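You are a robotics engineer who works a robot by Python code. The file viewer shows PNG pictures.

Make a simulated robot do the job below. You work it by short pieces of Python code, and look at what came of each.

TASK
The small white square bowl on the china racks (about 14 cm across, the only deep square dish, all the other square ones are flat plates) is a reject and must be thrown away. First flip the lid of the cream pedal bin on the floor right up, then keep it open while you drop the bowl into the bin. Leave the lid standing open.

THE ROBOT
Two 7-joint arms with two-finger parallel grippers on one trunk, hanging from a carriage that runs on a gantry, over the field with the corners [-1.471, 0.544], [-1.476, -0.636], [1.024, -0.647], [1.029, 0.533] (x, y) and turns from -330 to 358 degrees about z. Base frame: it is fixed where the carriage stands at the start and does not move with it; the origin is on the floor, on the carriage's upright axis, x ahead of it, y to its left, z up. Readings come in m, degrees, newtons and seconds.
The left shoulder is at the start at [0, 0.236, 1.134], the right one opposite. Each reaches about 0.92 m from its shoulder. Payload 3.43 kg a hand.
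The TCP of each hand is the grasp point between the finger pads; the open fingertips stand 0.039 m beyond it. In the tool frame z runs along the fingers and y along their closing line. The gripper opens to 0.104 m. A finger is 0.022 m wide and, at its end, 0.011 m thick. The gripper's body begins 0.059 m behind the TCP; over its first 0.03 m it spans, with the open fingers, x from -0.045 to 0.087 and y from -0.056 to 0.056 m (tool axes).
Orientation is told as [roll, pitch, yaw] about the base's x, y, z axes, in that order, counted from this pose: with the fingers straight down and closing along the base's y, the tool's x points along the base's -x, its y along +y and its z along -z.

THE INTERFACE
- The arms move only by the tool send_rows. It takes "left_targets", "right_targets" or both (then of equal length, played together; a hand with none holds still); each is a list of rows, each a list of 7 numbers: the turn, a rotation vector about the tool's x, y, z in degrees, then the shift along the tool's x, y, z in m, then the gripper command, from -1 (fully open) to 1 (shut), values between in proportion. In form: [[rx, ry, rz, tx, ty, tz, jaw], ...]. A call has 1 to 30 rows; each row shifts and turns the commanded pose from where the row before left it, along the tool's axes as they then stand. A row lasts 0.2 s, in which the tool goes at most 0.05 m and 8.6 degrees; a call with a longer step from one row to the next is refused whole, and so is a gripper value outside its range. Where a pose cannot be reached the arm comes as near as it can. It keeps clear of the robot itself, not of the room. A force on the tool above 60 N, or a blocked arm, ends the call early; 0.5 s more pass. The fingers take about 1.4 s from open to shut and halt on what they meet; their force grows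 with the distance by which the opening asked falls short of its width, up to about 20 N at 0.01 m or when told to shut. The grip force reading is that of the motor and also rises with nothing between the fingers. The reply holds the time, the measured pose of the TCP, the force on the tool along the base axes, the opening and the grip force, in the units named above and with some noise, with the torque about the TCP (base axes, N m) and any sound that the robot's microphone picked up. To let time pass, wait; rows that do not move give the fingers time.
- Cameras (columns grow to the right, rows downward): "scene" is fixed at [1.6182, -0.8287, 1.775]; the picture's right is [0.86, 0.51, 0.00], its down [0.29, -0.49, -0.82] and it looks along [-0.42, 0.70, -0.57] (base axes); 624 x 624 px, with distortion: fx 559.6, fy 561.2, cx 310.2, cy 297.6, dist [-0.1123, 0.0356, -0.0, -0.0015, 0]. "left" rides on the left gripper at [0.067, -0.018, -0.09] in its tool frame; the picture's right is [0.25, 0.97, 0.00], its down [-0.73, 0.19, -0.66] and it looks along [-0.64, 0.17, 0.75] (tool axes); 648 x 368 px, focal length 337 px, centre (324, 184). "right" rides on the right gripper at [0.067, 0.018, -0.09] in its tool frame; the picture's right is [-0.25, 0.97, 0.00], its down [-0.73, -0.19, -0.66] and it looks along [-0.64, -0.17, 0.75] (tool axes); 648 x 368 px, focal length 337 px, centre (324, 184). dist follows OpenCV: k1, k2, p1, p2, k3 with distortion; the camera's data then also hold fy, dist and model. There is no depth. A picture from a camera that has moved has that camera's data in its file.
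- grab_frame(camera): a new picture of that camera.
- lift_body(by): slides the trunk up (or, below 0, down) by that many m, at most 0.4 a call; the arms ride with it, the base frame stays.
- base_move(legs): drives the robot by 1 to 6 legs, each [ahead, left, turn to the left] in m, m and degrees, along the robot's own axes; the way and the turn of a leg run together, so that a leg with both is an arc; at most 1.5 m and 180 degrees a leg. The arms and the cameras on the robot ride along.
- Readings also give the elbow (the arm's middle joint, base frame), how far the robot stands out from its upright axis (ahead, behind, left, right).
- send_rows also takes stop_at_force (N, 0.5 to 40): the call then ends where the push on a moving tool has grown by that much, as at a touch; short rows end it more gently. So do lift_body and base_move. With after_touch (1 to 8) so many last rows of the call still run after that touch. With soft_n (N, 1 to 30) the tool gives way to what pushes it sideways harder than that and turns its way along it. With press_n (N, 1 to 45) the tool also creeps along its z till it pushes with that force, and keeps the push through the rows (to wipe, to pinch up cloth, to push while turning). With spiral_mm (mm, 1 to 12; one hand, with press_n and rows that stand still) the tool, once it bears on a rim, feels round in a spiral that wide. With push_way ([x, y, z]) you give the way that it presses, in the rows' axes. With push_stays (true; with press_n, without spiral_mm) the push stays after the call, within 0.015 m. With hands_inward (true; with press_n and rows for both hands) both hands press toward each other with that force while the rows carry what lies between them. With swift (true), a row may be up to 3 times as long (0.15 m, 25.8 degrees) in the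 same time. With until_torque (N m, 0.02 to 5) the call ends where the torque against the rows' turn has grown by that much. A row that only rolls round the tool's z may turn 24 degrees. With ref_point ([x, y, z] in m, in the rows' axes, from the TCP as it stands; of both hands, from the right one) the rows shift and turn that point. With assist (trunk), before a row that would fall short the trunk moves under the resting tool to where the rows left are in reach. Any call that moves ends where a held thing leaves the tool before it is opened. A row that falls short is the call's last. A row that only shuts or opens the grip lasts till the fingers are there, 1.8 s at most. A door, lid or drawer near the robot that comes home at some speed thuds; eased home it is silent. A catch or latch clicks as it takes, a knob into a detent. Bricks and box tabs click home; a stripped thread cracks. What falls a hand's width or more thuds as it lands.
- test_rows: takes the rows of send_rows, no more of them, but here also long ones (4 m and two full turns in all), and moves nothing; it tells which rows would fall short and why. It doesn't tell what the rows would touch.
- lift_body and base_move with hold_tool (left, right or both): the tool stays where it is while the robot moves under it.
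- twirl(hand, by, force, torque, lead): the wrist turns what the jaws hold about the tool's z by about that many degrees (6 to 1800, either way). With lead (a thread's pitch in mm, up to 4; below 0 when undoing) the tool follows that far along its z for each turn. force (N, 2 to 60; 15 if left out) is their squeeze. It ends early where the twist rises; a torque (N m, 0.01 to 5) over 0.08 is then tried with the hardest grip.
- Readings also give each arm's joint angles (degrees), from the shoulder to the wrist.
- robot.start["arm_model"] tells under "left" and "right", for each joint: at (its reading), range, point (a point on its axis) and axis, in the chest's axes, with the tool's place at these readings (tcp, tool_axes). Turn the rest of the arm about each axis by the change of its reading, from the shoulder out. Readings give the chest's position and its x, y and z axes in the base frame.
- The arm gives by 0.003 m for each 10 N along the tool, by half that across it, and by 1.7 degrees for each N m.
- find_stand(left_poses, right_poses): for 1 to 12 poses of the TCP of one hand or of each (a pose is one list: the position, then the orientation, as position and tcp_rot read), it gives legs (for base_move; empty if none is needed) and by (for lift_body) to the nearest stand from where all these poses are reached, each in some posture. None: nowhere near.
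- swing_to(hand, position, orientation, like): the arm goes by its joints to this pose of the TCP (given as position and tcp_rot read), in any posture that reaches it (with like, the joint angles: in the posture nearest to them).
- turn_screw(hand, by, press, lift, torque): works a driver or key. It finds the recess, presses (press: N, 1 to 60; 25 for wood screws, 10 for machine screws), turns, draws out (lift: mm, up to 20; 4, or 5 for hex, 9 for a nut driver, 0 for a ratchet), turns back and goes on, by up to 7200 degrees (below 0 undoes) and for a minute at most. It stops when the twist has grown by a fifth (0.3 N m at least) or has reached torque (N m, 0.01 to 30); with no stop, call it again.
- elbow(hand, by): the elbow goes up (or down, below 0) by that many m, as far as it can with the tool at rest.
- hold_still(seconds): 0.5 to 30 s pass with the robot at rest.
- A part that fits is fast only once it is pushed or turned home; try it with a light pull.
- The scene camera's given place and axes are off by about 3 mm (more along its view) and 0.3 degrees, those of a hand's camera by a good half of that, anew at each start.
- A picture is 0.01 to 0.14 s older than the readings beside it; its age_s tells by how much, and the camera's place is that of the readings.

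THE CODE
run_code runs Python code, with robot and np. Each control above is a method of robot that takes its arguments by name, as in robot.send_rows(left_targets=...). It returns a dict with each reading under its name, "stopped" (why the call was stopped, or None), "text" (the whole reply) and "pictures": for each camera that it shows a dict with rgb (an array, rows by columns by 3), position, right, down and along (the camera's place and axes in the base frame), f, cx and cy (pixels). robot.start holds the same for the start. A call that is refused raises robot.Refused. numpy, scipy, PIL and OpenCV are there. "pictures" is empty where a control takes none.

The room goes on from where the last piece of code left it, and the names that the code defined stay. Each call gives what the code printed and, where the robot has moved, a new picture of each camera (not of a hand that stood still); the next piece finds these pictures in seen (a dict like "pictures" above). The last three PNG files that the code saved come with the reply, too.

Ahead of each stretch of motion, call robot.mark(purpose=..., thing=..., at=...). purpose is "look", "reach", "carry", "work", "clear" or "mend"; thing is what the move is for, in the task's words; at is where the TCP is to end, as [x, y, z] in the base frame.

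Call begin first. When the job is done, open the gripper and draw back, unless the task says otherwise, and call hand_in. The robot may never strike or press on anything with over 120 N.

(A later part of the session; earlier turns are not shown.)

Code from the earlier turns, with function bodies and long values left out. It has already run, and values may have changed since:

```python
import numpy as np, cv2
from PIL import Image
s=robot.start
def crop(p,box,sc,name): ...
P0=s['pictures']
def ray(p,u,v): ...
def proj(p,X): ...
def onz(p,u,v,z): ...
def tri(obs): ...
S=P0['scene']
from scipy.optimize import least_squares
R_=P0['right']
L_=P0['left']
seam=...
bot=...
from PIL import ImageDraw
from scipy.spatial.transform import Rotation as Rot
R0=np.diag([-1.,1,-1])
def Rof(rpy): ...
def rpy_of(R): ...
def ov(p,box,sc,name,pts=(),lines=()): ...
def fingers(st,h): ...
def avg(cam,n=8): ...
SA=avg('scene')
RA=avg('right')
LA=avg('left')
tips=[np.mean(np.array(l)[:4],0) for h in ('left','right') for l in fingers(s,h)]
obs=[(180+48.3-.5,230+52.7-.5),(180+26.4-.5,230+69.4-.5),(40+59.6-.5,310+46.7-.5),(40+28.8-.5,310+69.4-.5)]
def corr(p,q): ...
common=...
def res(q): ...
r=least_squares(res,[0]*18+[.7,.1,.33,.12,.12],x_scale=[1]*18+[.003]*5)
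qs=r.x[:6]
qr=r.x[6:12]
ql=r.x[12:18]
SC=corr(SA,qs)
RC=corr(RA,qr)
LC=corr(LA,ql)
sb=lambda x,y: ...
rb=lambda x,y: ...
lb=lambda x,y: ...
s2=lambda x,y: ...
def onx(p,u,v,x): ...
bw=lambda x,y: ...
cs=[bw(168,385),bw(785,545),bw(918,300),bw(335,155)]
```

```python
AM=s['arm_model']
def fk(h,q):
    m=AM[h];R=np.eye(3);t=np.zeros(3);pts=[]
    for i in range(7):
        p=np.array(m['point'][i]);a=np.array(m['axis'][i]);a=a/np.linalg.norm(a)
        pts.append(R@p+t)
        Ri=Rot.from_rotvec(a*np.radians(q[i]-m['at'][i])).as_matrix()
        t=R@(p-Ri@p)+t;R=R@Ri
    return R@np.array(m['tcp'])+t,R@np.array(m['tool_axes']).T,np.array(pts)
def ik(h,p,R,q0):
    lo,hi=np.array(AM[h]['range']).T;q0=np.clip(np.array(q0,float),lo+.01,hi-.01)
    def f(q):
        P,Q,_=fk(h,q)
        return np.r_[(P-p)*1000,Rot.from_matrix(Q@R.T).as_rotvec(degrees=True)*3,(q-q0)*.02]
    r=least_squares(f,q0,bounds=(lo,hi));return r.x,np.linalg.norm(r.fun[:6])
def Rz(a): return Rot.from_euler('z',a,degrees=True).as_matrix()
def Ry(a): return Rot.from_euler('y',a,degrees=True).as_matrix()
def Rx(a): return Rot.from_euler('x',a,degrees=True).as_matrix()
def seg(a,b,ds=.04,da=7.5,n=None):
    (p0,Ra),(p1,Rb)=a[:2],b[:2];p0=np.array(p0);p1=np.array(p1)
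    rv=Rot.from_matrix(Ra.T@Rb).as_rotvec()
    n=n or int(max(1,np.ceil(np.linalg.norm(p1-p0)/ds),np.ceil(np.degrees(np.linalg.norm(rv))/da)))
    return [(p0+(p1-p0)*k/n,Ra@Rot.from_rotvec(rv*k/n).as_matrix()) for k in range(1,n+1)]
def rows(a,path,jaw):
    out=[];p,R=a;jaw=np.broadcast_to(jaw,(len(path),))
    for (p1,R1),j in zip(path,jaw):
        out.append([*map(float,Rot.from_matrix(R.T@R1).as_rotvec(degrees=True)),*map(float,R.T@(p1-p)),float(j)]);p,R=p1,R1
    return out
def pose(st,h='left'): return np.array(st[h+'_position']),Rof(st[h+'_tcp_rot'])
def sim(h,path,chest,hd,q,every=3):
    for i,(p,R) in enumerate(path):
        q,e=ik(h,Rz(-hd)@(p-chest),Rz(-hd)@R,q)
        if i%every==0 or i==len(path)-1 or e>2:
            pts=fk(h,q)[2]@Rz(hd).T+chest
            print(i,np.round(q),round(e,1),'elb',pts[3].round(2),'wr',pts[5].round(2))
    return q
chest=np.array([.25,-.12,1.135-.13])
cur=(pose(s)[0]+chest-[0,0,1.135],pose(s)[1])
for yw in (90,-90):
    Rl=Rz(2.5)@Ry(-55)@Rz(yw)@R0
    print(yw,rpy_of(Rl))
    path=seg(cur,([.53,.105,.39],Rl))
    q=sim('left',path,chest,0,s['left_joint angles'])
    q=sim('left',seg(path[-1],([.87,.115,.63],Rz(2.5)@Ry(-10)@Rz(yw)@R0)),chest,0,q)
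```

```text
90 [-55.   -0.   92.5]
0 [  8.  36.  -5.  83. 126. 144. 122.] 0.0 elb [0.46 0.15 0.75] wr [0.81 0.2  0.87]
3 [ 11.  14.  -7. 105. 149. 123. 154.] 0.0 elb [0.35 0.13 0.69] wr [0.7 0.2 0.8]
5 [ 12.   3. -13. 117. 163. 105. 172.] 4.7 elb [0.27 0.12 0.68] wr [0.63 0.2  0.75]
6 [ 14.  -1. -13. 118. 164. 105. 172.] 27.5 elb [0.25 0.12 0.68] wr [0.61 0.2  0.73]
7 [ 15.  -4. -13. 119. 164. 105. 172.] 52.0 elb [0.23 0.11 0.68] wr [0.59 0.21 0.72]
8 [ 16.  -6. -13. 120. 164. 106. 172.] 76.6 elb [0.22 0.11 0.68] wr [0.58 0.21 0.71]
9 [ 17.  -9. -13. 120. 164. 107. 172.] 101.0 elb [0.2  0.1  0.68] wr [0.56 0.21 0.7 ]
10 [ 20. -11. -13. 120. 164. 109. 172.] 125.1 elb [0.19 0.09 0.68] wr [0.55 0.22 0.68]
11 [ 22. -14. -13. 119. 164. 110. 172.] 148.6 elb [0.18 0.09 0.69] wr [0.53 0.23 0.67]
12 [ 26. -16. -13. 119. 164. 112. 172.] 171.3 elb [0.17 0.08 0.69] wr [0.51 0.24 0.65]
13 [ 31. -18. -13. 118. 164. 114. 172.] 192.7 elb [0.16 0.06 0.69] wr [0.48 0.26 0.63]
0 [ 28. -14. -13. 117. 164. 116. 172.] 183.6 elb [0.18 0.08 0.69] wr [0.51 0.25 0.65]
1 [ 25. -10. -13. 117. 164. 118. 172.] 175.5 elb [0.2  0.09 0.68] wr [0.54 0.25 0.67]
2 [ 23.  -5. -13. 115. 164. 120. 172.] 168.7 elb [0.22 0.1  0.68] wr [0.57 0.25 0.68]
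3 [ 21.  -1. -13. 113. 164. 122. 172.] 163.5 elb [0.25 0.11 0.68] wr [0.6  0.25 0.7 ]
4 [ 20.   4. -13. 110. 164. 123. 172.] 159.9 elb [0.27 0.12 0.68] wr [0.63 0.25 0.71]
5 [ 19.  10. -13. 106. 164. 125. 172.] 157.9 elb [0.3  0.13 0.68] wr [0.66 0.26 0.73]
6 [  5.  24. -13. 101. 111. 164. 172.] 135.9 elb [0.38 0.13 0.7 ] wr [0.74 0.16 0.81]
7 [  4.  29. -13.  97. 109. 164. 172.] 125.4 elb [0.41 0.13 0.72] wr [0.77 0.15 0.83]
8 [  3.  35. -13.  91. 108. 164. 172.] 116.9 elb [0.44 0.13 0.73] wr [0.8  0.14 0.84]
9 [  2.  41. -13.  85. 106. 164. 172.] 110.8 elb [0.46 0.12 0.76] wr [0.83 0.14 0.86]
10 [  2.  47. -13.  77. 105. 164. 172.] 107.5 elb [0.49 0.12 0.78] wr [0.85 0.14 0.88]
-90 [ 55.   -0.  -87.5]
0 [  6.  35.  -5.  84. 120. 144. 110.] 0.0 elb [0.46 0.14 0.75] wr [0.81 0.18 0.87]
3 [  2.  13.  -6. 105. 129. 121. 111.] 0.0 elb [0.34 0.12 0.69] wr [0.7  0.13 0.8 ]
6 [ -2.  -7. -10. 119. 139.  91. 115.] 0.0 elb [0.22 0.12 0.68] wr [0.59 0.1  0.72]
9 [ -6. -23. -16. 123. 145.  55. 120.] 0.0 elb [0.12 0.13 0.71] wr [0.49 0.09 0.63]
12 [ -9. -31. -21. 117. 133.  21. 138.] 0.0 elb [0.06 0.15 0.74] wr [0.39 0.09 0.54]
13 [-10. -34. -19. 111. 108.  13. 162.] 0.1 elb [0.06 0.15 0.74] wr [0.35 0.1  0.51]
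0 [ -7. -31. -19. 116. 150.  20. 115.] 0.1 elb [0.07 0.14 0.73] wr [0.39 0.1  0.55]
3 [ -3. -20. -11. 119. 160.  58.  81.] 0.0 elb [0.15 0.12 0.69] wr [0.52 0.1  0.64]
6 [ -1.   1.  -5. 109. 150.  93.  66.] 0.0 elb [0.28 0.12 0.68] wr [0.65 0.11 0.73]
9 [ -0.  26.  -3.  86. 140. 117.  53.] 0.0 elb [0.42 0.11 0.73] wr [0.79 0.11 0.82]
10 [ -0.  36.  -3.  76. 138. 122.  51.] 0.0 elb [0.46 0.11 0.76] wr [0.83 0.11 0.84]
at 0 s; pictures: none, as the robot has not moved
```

```python
BY=2.5
ex=Rz(BY)@[1,0,0];ez=np.array([0,0,1.])
HG=np.array([.826,.118,.349]);RT=.268
def lidpose(a,pitch,w,dep,dr=0):
    # tab edge rests on the lower pad, dep from its tip
    c=HG+(RT+dr)*(-ex*np.cos(np.radians(a))+ez*np.sin(np.radians(a)))
    R=Rz(BY)@Ry(pitch)@Rz(-90)@R0
    return c-R@np.array([0,-w/2,.042-dep]),R
for bx in (.16,.21):
    chest=np.array([bx,-.12,1.135-.13]);print(bx)
    cur=(pose(s)[0]+chest-[0,0,1.135],pose(s)[1])
    g=lidpose(-2,-52,.06,.016)
    path=seg(cur,(g[0]-g[1][:,2]*.06,g[1]));path+=seg(path[-1],g)
    q=sim('left',path,chest,0,s['left_joint angles'],5)
    arc=[lidpose(a,np.interp(a,[0,35,95],[-52,-50,-10]),.05,.018) for a in range(0,100,5)]
    q=sim('left',arc,chest,0,q,4)
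    off=chest-[0,0,1.135]
    print(robot.test_rows(left_targets=rows(cur,path+arc[::2],0))['text'])
```

```text
0.16
0 [  6.  36.  -5.  82. 121. 143. 111.] 0.0 elb [0.37 0.14 0.76] wr [0.73 0.18 0.87]
5 [ -0.   5.  -8. 111. 135. 105. 111.] 0.0 elb [0.2  0.12 0.68] wr [0.57 0.11 0.76]
10 [ -5. -18. -15. 120. 149.  54. 112.] 0.0 elb [0.05 0.13 0.7 ] wr [0.42 0.09 0.63]
15 [ -4. -14. -21. 102. 155.  18. 109.] 0.0 elb [0.06 0.12 0.69] wr [0.39 0.1  0.51]
0 [ -4. -15. -21. 103. 156.  19. 108.] 0.0 elb [0.05 0.12 0.7 ] wr [0.39 0.1  0.52]
4 [ -4. -20. -17. 119. 161.  37.  93.] 0.0 elb [0.04 0.12 0.7 ] wr [0.41 0.1  0.61]
8 [ -3. -14. -11. 123. 159.  61.  80.] 0.0 elb [0.09 0.12 0.69] wr [0.46 0.1  0.7 ]
12 [ -1.   7.  -5. 111. 149.  95.  65.] 0.0 elb [0.22 0.11 0.68] wr [0.58 0.11 0.79]
16 [ -0.  33.  -6.  84. 143. 111.  56.] 0.0 elb [0.36 0.12 0.74] wr [0.72 0.11 0.85]
19 [  0.  63. -12.  44. 148. 102.  60.] 0.0 elb [0.45 0.12 0.86] wr [0.83 0.12 0.86]
every row is in reach
0.21
0 [  6.  36.  -5.  83. 120. 144. 110.] 0.0 elb [0.42 0.14 0.75] wr [0.78 0.18 0.87]
5 [ -0.   1.  -8. 115. 135. 106. 110.] 0.0 elb [0.23 0.12 0.68] wr [0.6  0.11 0.76]
10 [ -6. -25. -16. 124. 148.  51. 115.] 0.0 elb [0.06 0.13 0.71] wr [0.43 0.09 0.63]
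15 [ -5. -22. -22. 107. 148.  16. 118.] 0.0 elb [0.07 0.13 0.71] wr [0.39 0.1  0.51]
0 [ -6. -22. -21. 108. 149.  16. 117.] 0.0 elb [0.06 0.13 0.71] wr [0.39 0.1  0.52]
4 [ -5. -28. -18. 124. 160.  33.  97.] 0.0 elb [0.05 0.13 0.72] wr [0.41 0.1  0.61]
8 [ -3. -23. -12. 131. 159.  58.  82.] 0.0 elb [0.09 0.12 0.7 ] wr [0.46 0.1  0.7 ]
12 [ -1.  -2.  -5. 121. 149.  96.  64.] 0.0 elb [0.22 0.12 0.68] wr [0.58 0.11 0.79]
16 [ -0.  24.  -4.  96. 140. 117.  53.] 0.0 elb [0.37 0.12 0.72] wr [0.72 0.11 0.85]
19 [  0.  47.  -8.  66. 140. 117.  53.] 0.0 elb [0.46 0.12 0.79] wr [0.83 0.12 0.86]
every row is in reach
at 0 s; pictures: scene
```

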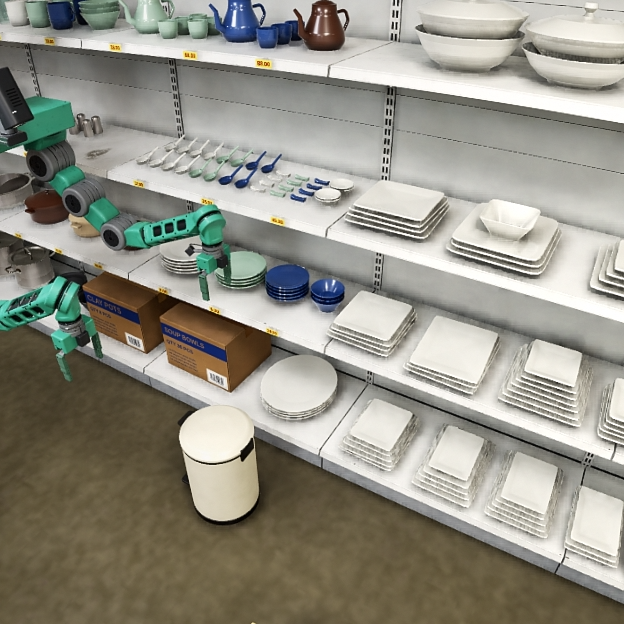

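```python
def jaw(w): return float(np.clip(1-2*w/.104,-1,1))
g=lidpose(-2,-52,.06,.016);pre=(g[0]-g[1][:,2]*.06,g[1])
robot.mark(purpose='reach',thing='lid of the cream pedal bin',at=pre[0].tolist())
r=robot.base_move(legs=[[.19,-.12,0]]);print(r['stopped'],r['robot x, y, heading'])
r=robot.lift_body(by=-.13);print(r['stopped'],r['left_position'])
cur=pose(r);path=seg(cur,pre,da=6.5)
rw=rows(cur,path,np.linspace(-1,jaw(.06),len(path)))
t=robot.test_rows(left_targets=rw)['text'];print(t)
if t.startswith('every row'):
    r=robot.send_rows(left_targets=rw);print(r['text'])
print(pre[0],rpy_of(pre[1]))
```

```text
None [0.1888, -0.1163, -0.2]
None [0.7884, 0.1915, 0.6801]
every row is in reach
time: 7.9
left_position: [0.5082, 0.1027, 0.4133]
left_tcp_rot: [52.4, -0.1, -87.6]
left_contact_force: [0.0, -0.5, -0.5]
left_ft_torque: [-0.01, -0.01, 0.01]
left_gripper_width: 0.0601
left_finger_force: 0.0
left_joint angles: [-7.4, -29.4, -20.1, 115.7, 146.0, 18.7, 119.8]
left_elbow: [0.0119, 0.1366, 0.7317]
right_position: [0.6445, -0.255, 0.6238]
right_tcp_rot: [0.0, 0.0, -0.2]
right_contact_force: [0.2, -0.3, -0.1]
right_ft_torque: [-0.03, -0.01, 0.02]
right_gripper_width: 0.1038
right_finger_force: 0.0
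right_joint angles: [-12.4, 17.3, -6.1, 106.3, 108.1, 161.5, 120.5]
right_elbow: [0.3015, -0.3304, 0.6977]
left joints allow a turn about the tool's z of: [290.0, -50.0]
trunk travel left (down, up): [-0.018, 0.622]
robot x, y, heading: [0.1891, -0.1165, -0.2]
stands out: [0.519, 0.248, 0.316, 0.32]
chest position: [0.1888, -0.1208, 1.0057]
chest axes: [[1.0, -0.0009, -0.0001], [0.0009, 1.0, 0.0], [0.0001, 0.0, 1.0]]
[0.5092 0.1042 0.4162] [ 52.   -0.  -87.5]
at 8 s; pictures: scene, right, left
```

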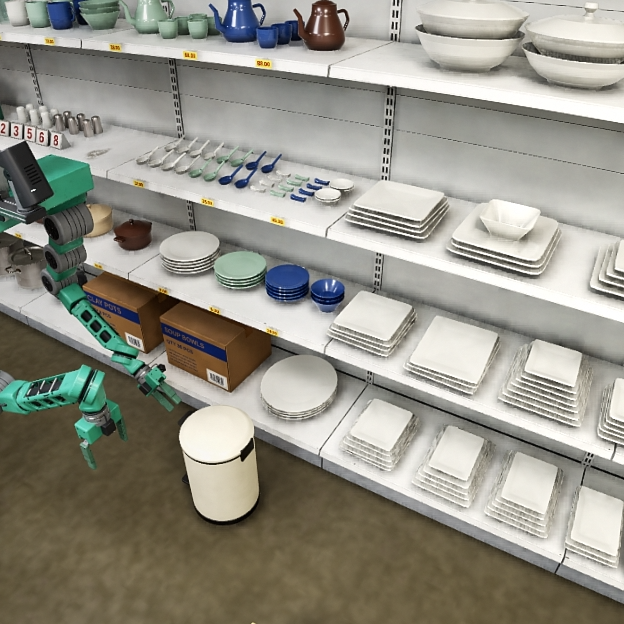

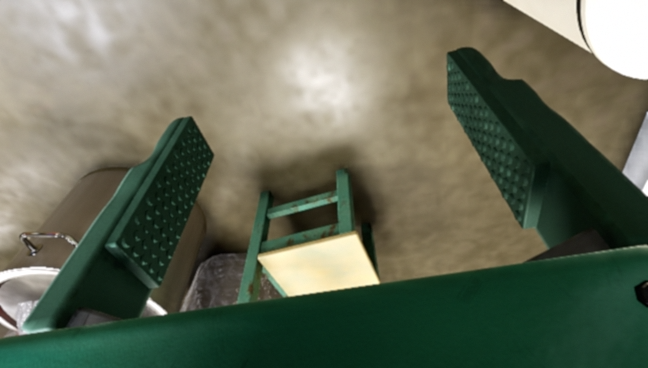

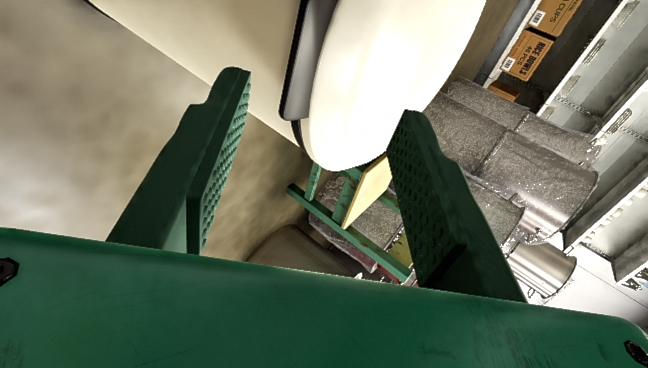

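```python
L1=corr(avg('left',4),np.zeros(6));S1=corr(avg('scene',4),qs);R1=avg('right',4)
def circ(c,rad,z): return [[c[0]+rad*np.cos(t),c[1]+rad*np.sin(t),z] for t in np.linspace(0,2*np.pi,90)]
tab=[[.58,.07,.351],[.559,.073,.351],[.556,.142,.351],[.578,.148,.351]]
ov(L1,(200,0,440,200),5,'a.png',lines=[tab,circ((.6997,.1099),.1266,.3466)]+fingers(r,'left'))
ov(S1,(130,360,270,480),8,'b.png',lines=[tab,circ((.6997,.1099),.1266,.3466)]+fingers(r,'left'))
ov(R1,(480,0,648,100),6,'c.png',lines=[circ((.6997,.1099),.1266,.3466)])
print(tri([(L1,284,117),sb(167,256),rb(450,33)]))
```

```text
(array([0.5605, 0.0736, 0.3523]), [array([-3.7,  2. ]), array([-0.3,  0.4]), array([2.5, 1.2])])
at 8 s; pictures: a.png, b.png, c.png
```

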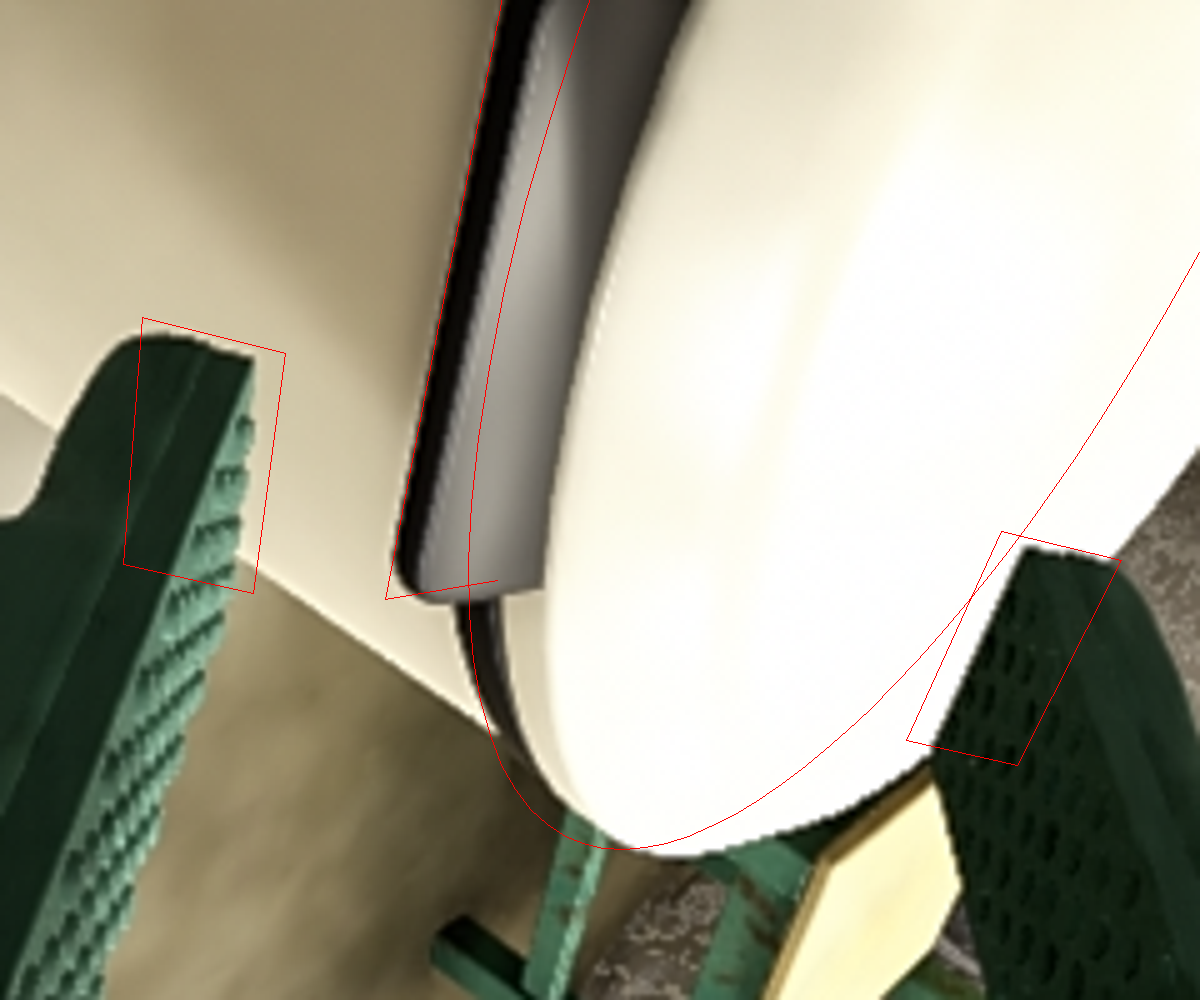

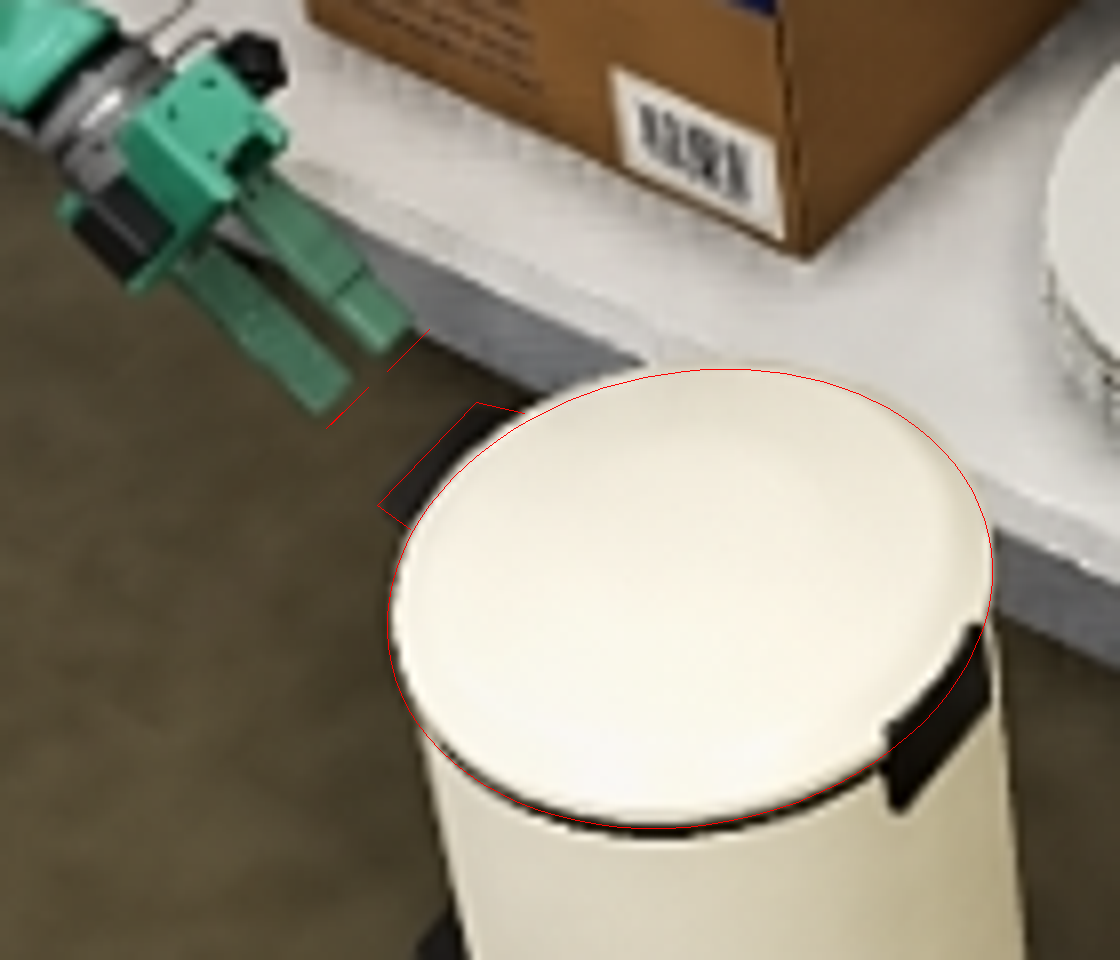

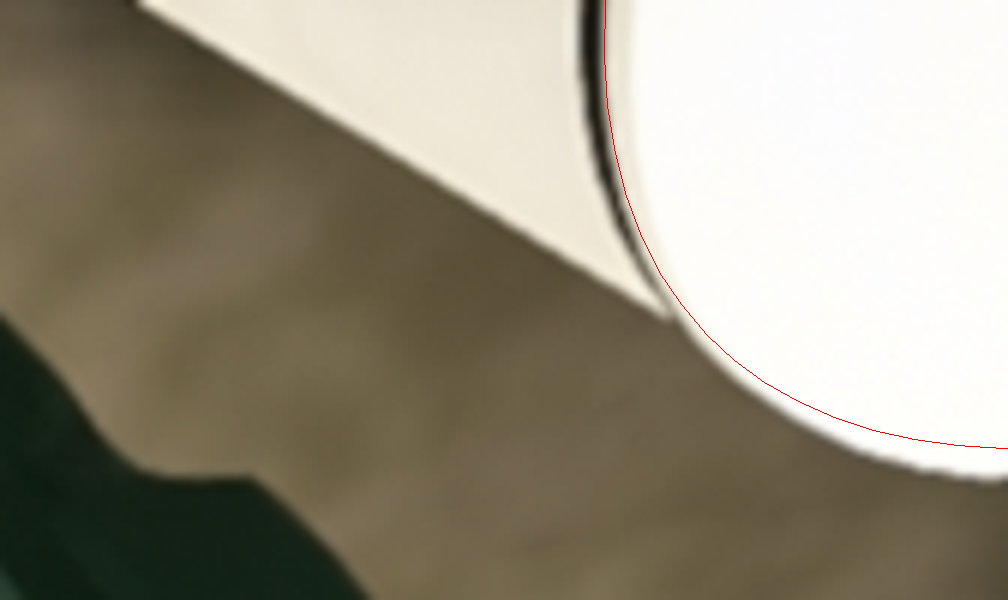

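```python
HG=np.array([.826,.119,.350])
g=lidpose(-2,-52,.06,.018)
robot.mark(purpose='reach',thing='lid of the cream pedal bin',at=g[0].tolist())
def ease(a,b,n):
    (p0,Ra),(p1,Rb)=a,b;rv=Rot.from_matrix(Ra.T@Rb).as_rotvec()
    T=(1-np.cos(np.pi*np.arange(1,n+1)/n))/2
    return [(p0+(np.array(p1)-p0)*t,Ra@Rot.from_rotvec(rv*t).as_matrix()) for t in T]
cur=pose(r)
r=robot.send_rows(left_targets=rows(cur,ease(cur,g,6),jaw(.06)))
def rep(r,h='left'):
    print('stopped',r['stopped']);print('\n'.join(l for l in r['text'].split('\n') if not l.startswith(('right_','chest axes','stands'))))
rep(r);print(g[0],rpy_of(g[1]))
L2=avg('left',4)
ov(L2,(150,0,500,300),3.5,'a.png',lines=[tab,circ((.6997,.1099),.1266,.3466)]+fingers(r,'left'))
```

```text
stopped None
time: 9.6
left_position: [0.5563, 0.1091, 0.378]
left_tcp_rot: [51.6, 0.1, -87.5]
left_contact_force: [-0.3, -0.1, -0.4]
left_ft_torque: [0.0, -0.04, -0.01]
left_gripper_width: 0.0601
left_finger_force: 0.1
left_joint angles: [-4.1, -19.1, -20.0, 104.5, 154.6, 17.2, 110.2]
left_elbow: [0.0634, 0.1257, 0.7034]
left joints allow a turn about the tool's z of: [280.0, -60.0]
trunk travel left (down, up): [-0.018, 0.622]
robot x, y, heading: [0.1892, -0.1165, -0.2]
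chest position: [0.1888, -0.1207, 1.0056]
[0.558  0.1073 0.3791] [ 52.   -0.  -87.5]
at 10 s; pictures: scene, left, a.png
```

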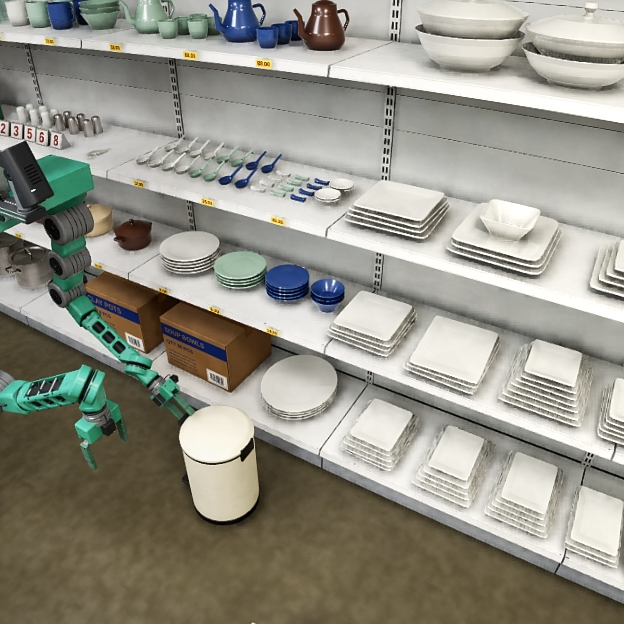

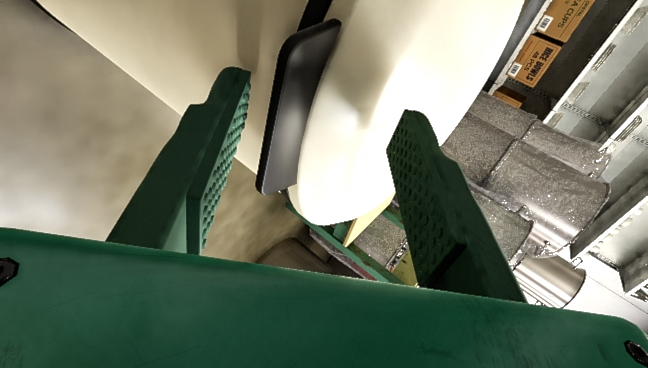

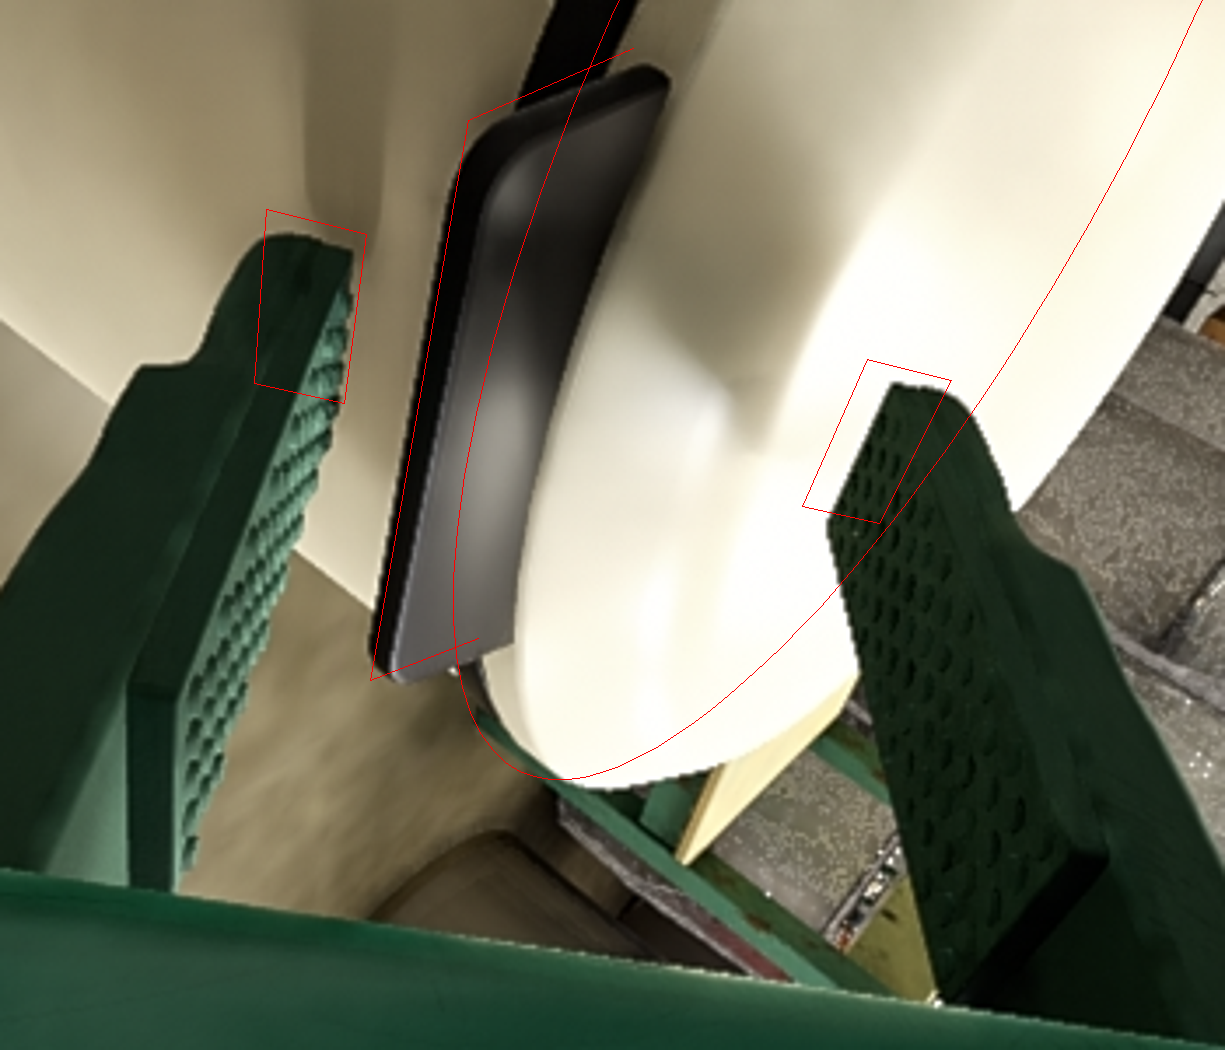

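```python
def lp(a):
    w=np.interp(a,[0,30,70],[.06,.06,.042])
    return lidpose(a,np.interp(a,[0,30,95],[-52,-50,-6]),w,np.interp(a,[-2,0,15,40],[.018,.020,.021,.027])),w
A=[-1,.5,2.5,5,8,12,16,20,24,28,32,36,40,43,45]
path=[lp(a)[0] for a in A]
robot.mark(purpose='work',thing='lid of the cream pedal bin',at=path[-1][0].tolist())
rw=rows(pose(r),path,[jaw(lp(a)[1]) for a in A])
t=robot.test_rows(left_targets=rw)['text'];print(t)
if t.startswith('every row'):
    r=robot.send_rows(left_targets=rw);rep(r)
print(path[-1][0],rpy_of(path[-1][1]))
def lidrot(P,a):
    M=Rz(BY)@Ry(a)@Rz(-BY);return (np.array(P)-HG)@M.T+HG
L3=avg('left',4);S3=corr(avg('scene',4),qs)
ln=[lidrot(tab,45),circ((.6997,.1099),.1266,.3466),lidrot(circ((.6997,.1099),.1266,.351),45)]
ov(L3,(0,0,648,368),2,'a.png',lines=ln[:1])
ov(S3,(150,320,290,530),5,'b.png',lines=ln)
```

```text
every row is in reach
stopped None
time: 13.2
left_position: [0.6479, 0.1114, 0.5705]
left_tcp_rot: [40.1, 0.0, -87.4]
left_contact_force: [0.3, -0.5, -0.5]
left_ft_torque: [0.01, 0.03, 0.01]
left_gripper_width: 0.0529
left_finger_force: 0.4
left_joint angles: [-1.8, -13.2, -5.5, 122.2, 155.9, 74.9, 73.9]
left_elbow: [0.1355, 0.1186, 0.6829]
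left joints allow a turn about the tool's z of: [240.0, -90.0]
trunk travel left (down, up): [-0.018, 0.622]
robot x, y, heading: [0.1892, -0.1165, -0.2]
chest position: [0.1887, -0.1208, 1.0056]
[0.6475 0.1112 0.5681] [ 39.8462   0.     -87.5   ]
at 13 s; pictures: scene, left, a.png, b.png
```

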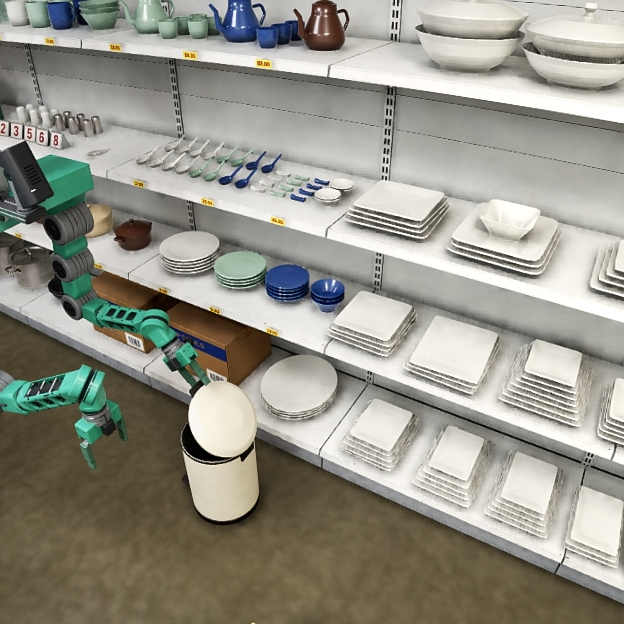

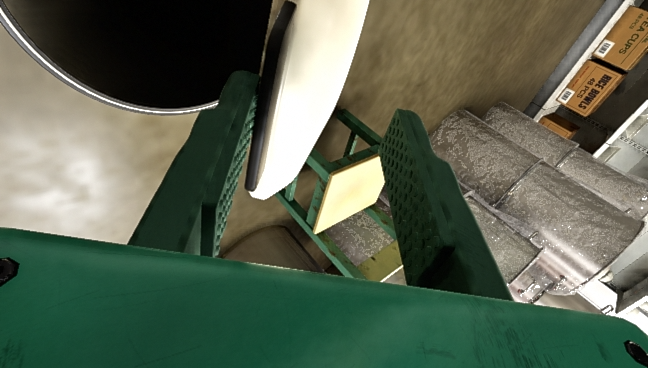

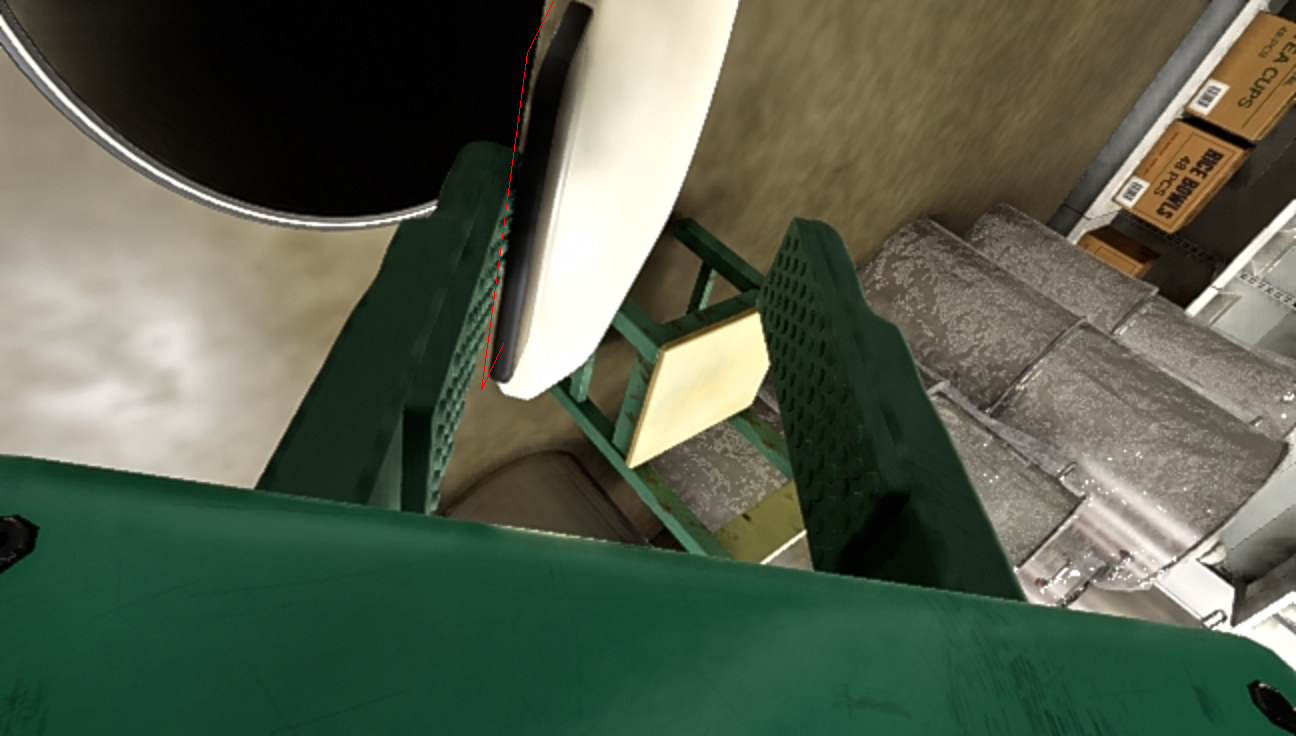

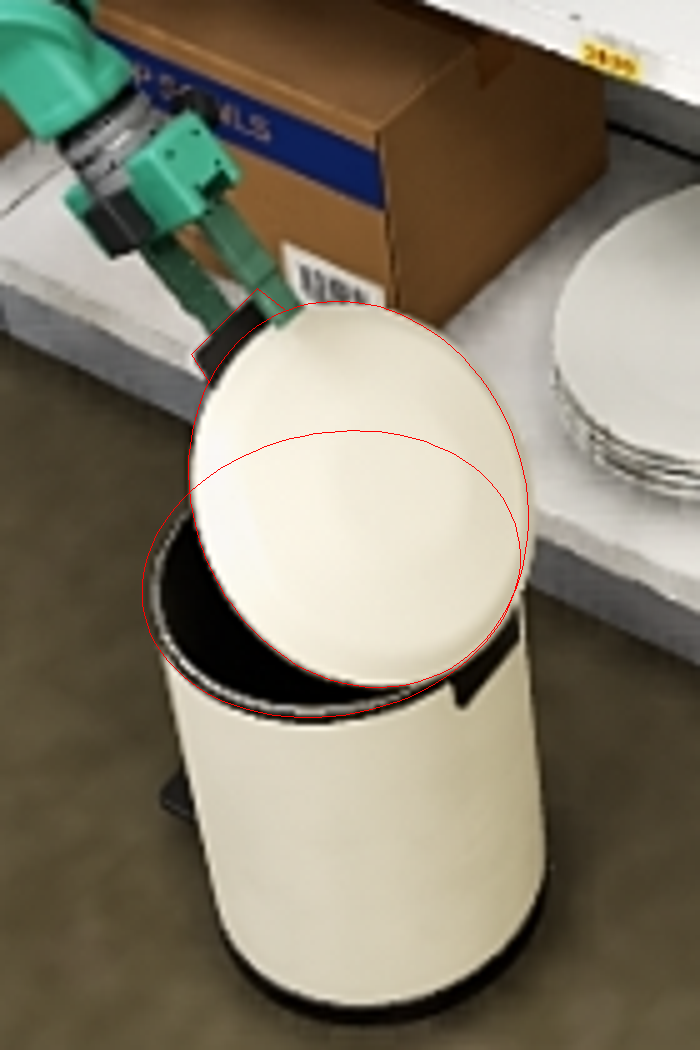

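```python
def lp(a):
    w=np.interp(a,[45,70],[.053,.044])
    return lidpose(a,np.interp(a,[45,90,110],[-40,-5,0]),w,np.interp(a,[45,70],[.027,.029])),w
A=[47,50,54,58,62,66,70,74,78,81,84,86,87.5,88.5]
path=[lp(a)[0] for a in A]
robot.mark(purpose='work',thing='lid of the cream pedal bin',at=path[-1][0].tolist())
rw=rows(pose(r),path,[jaw(lp(a)[1]) for a in A])
t=robot.test_rows(left_targets=rw)['text'];print(t)
if t.startswith('every row'):
    r=robot.send_rows(left_targets=rw);rep(r)
print(path[-1][0],rpy_of(path[-1][1]))
def lidview(a):
    global L3,S3
    L3=avg('left',4);S3=corr(avg('scene',4),qs)
    ln=[lidrot(tab,a),circ((.6997,.1099),.1266,.3466),lidrot(circ((.6997,.1099),.1266,.351),a)]
    ov(L3,(0,0,648,368),2,'a.png',lines=ln[:1])
    ov(S3,(170,320,310,530),5,'b.png',lines=ln)
lidview(88.5)
```

```text
every row is in reach
stopped None
time: 16.4
left_position: [0.84, 0.1184, 0.6326]
left_tcp_rot: [5.9, -0.1, -87.5]
left_contact_force: [-0.6, 0.0, 0.3]
left_ft_torque: [0.02, 0.03, 0.02]
left_gripper_width: 0.0453
left_finger_force: 0.1
left_joint angles: [0.5, 46.4, -3.9, 60.3, 139.4, 119.5, 51.5]
left_elbow: [0.4425, 0.1173, 0.7977]
left joints allow a turn about the tool's z of: [220.0, -120.0]
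trunk travel left (down, up): [-0.018, 0.622]
robot x, y, heading: [0.1892, -0.1165, -0.2]
chest position: [0.1889, -0.1207, 1.0057]
[0.8394 0.1196 0.6332] [  6.1667   0.     -87.5   ]
at 16 s; pictures: scene, left, a.png, b.png
```

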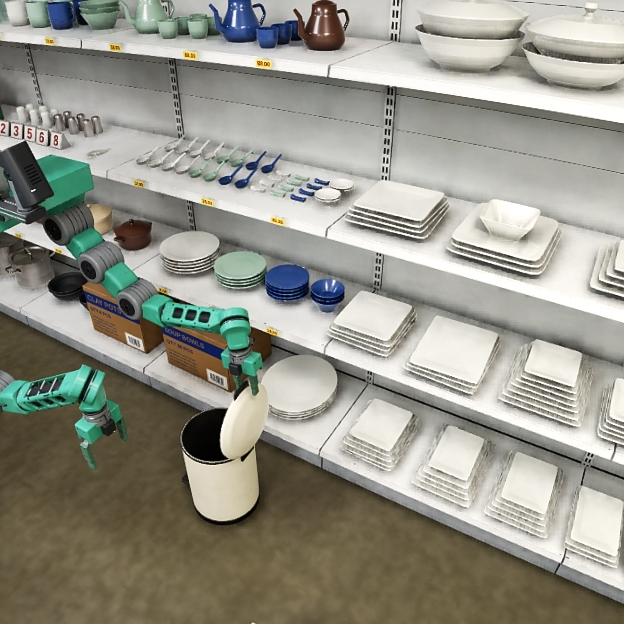

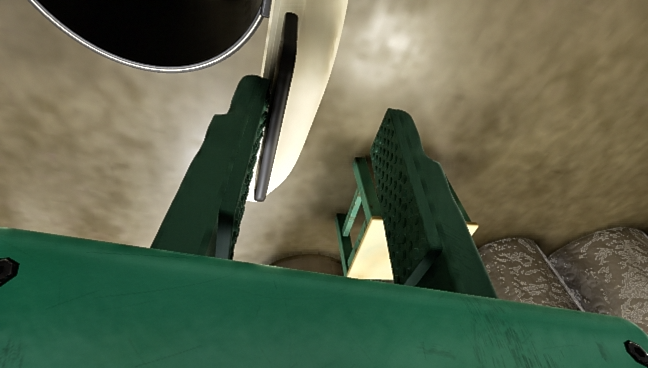

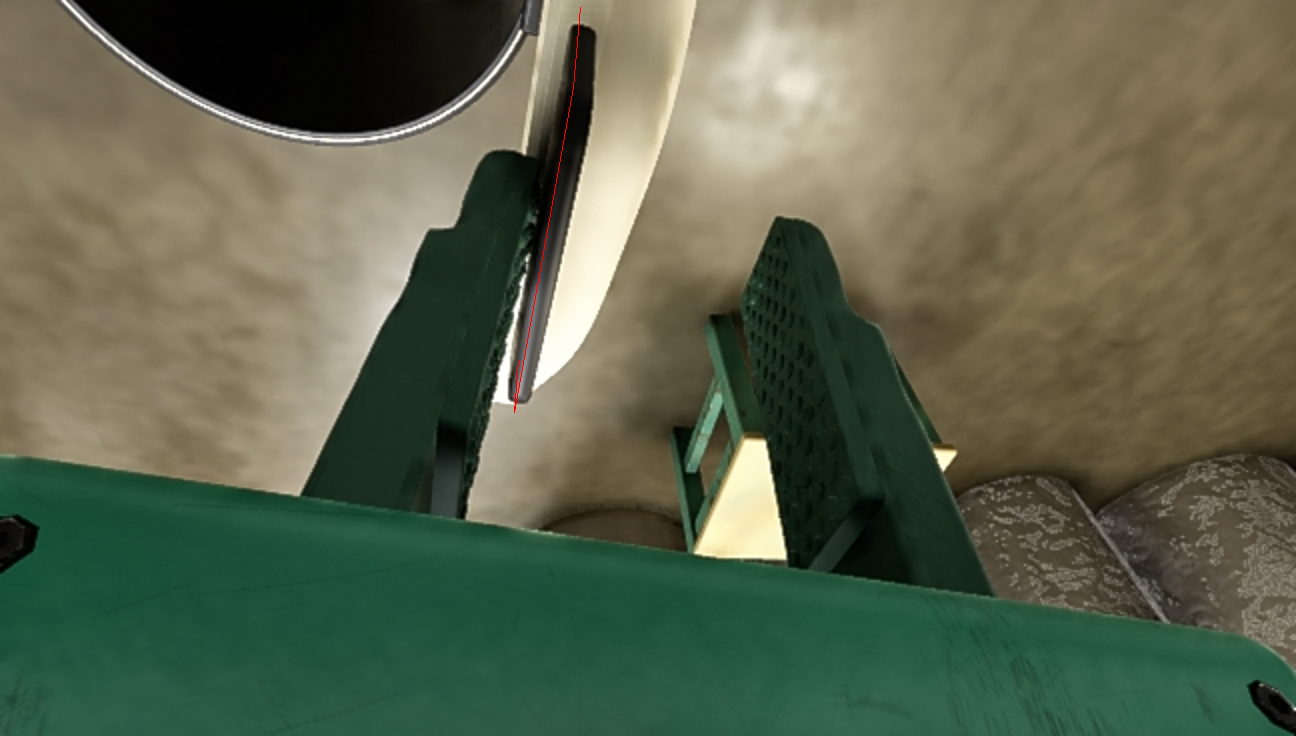

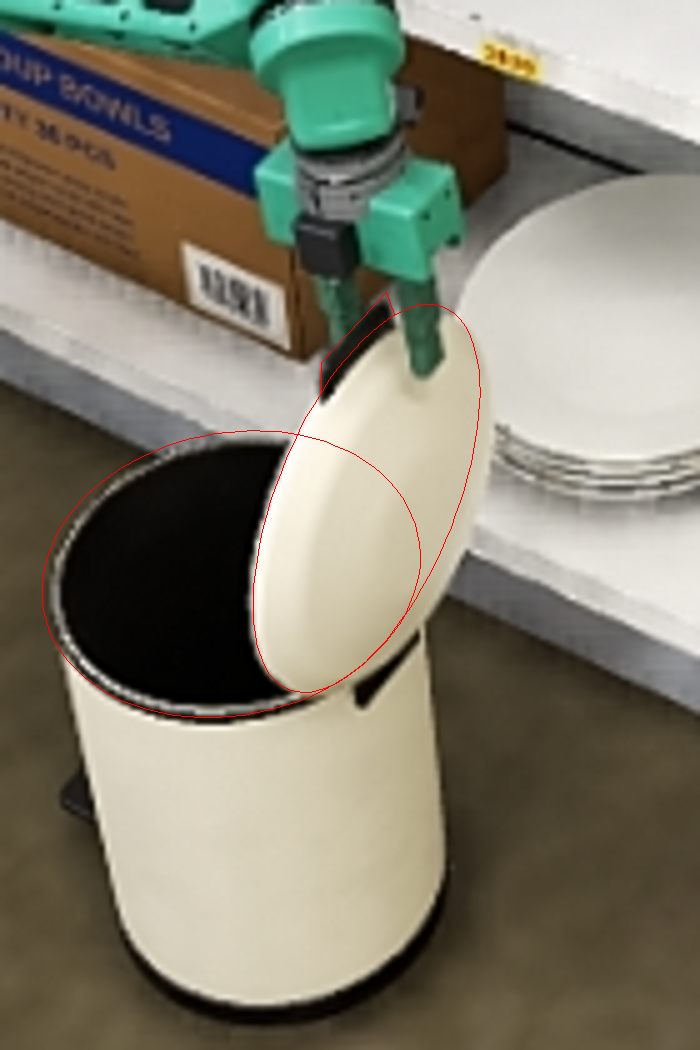

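```python
A=[89.5,90.5,91.5,92.5,93.5,94.5,95.5]
path=[lp(a)[0] for a in A]
robot.mark(purpose='work',thing='lid of the cream pedal bin',at=path[-1][0].tolist())
r=robot.send_rows(left_targets=rows(pose(r),path,jaw(.044)),stop_at_force=1.8);rep(r)
print(path[-1][0],rpy_of(path[-1][1]))
lidview(95.5)
```

```text
stopped stopped in row 7 (left hand): the force on the tool changed by as much as was asked; the commanded pose now lies on the row's line, as far along as the tool got
time: 18.4
left_position: [0.8657, 0.1221, 0.6312]
left_tcp_rot: [4.0, -0.1, -87.7]
left_contact_force: [-2.7, -1.1, 2.3]
left_ft_torque: [0.0, 0.11, -0.06]
left_gripper_width: 0.0432
left_finger_force: 0.8
left_joint angles: [0.5, 57.5, -7.3, 45.9, 143.0, 112.5, 55.0]
left_elbow: [0.4709, 0.1168, 0.8407]
left joints allow a turn about the tool's z of: [230.0, -110.0]
trunk travel left (down, up): [-0.018, 0.622]
robot x, y, heading: [0.1892, -0.1165, -0.2]
chest position: [0.1874, -0.1206, 1.005]
stopped in row 7 (left hand): the force on the tool changed by as much as was asked; the commanded pose now lies on the row's line, as far along as the tool got
[0.8728 0.121  0.6311] [  3.625   0.    -87.5  ]
at 18 s; pictures: scene, left, a.png, b.png
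```

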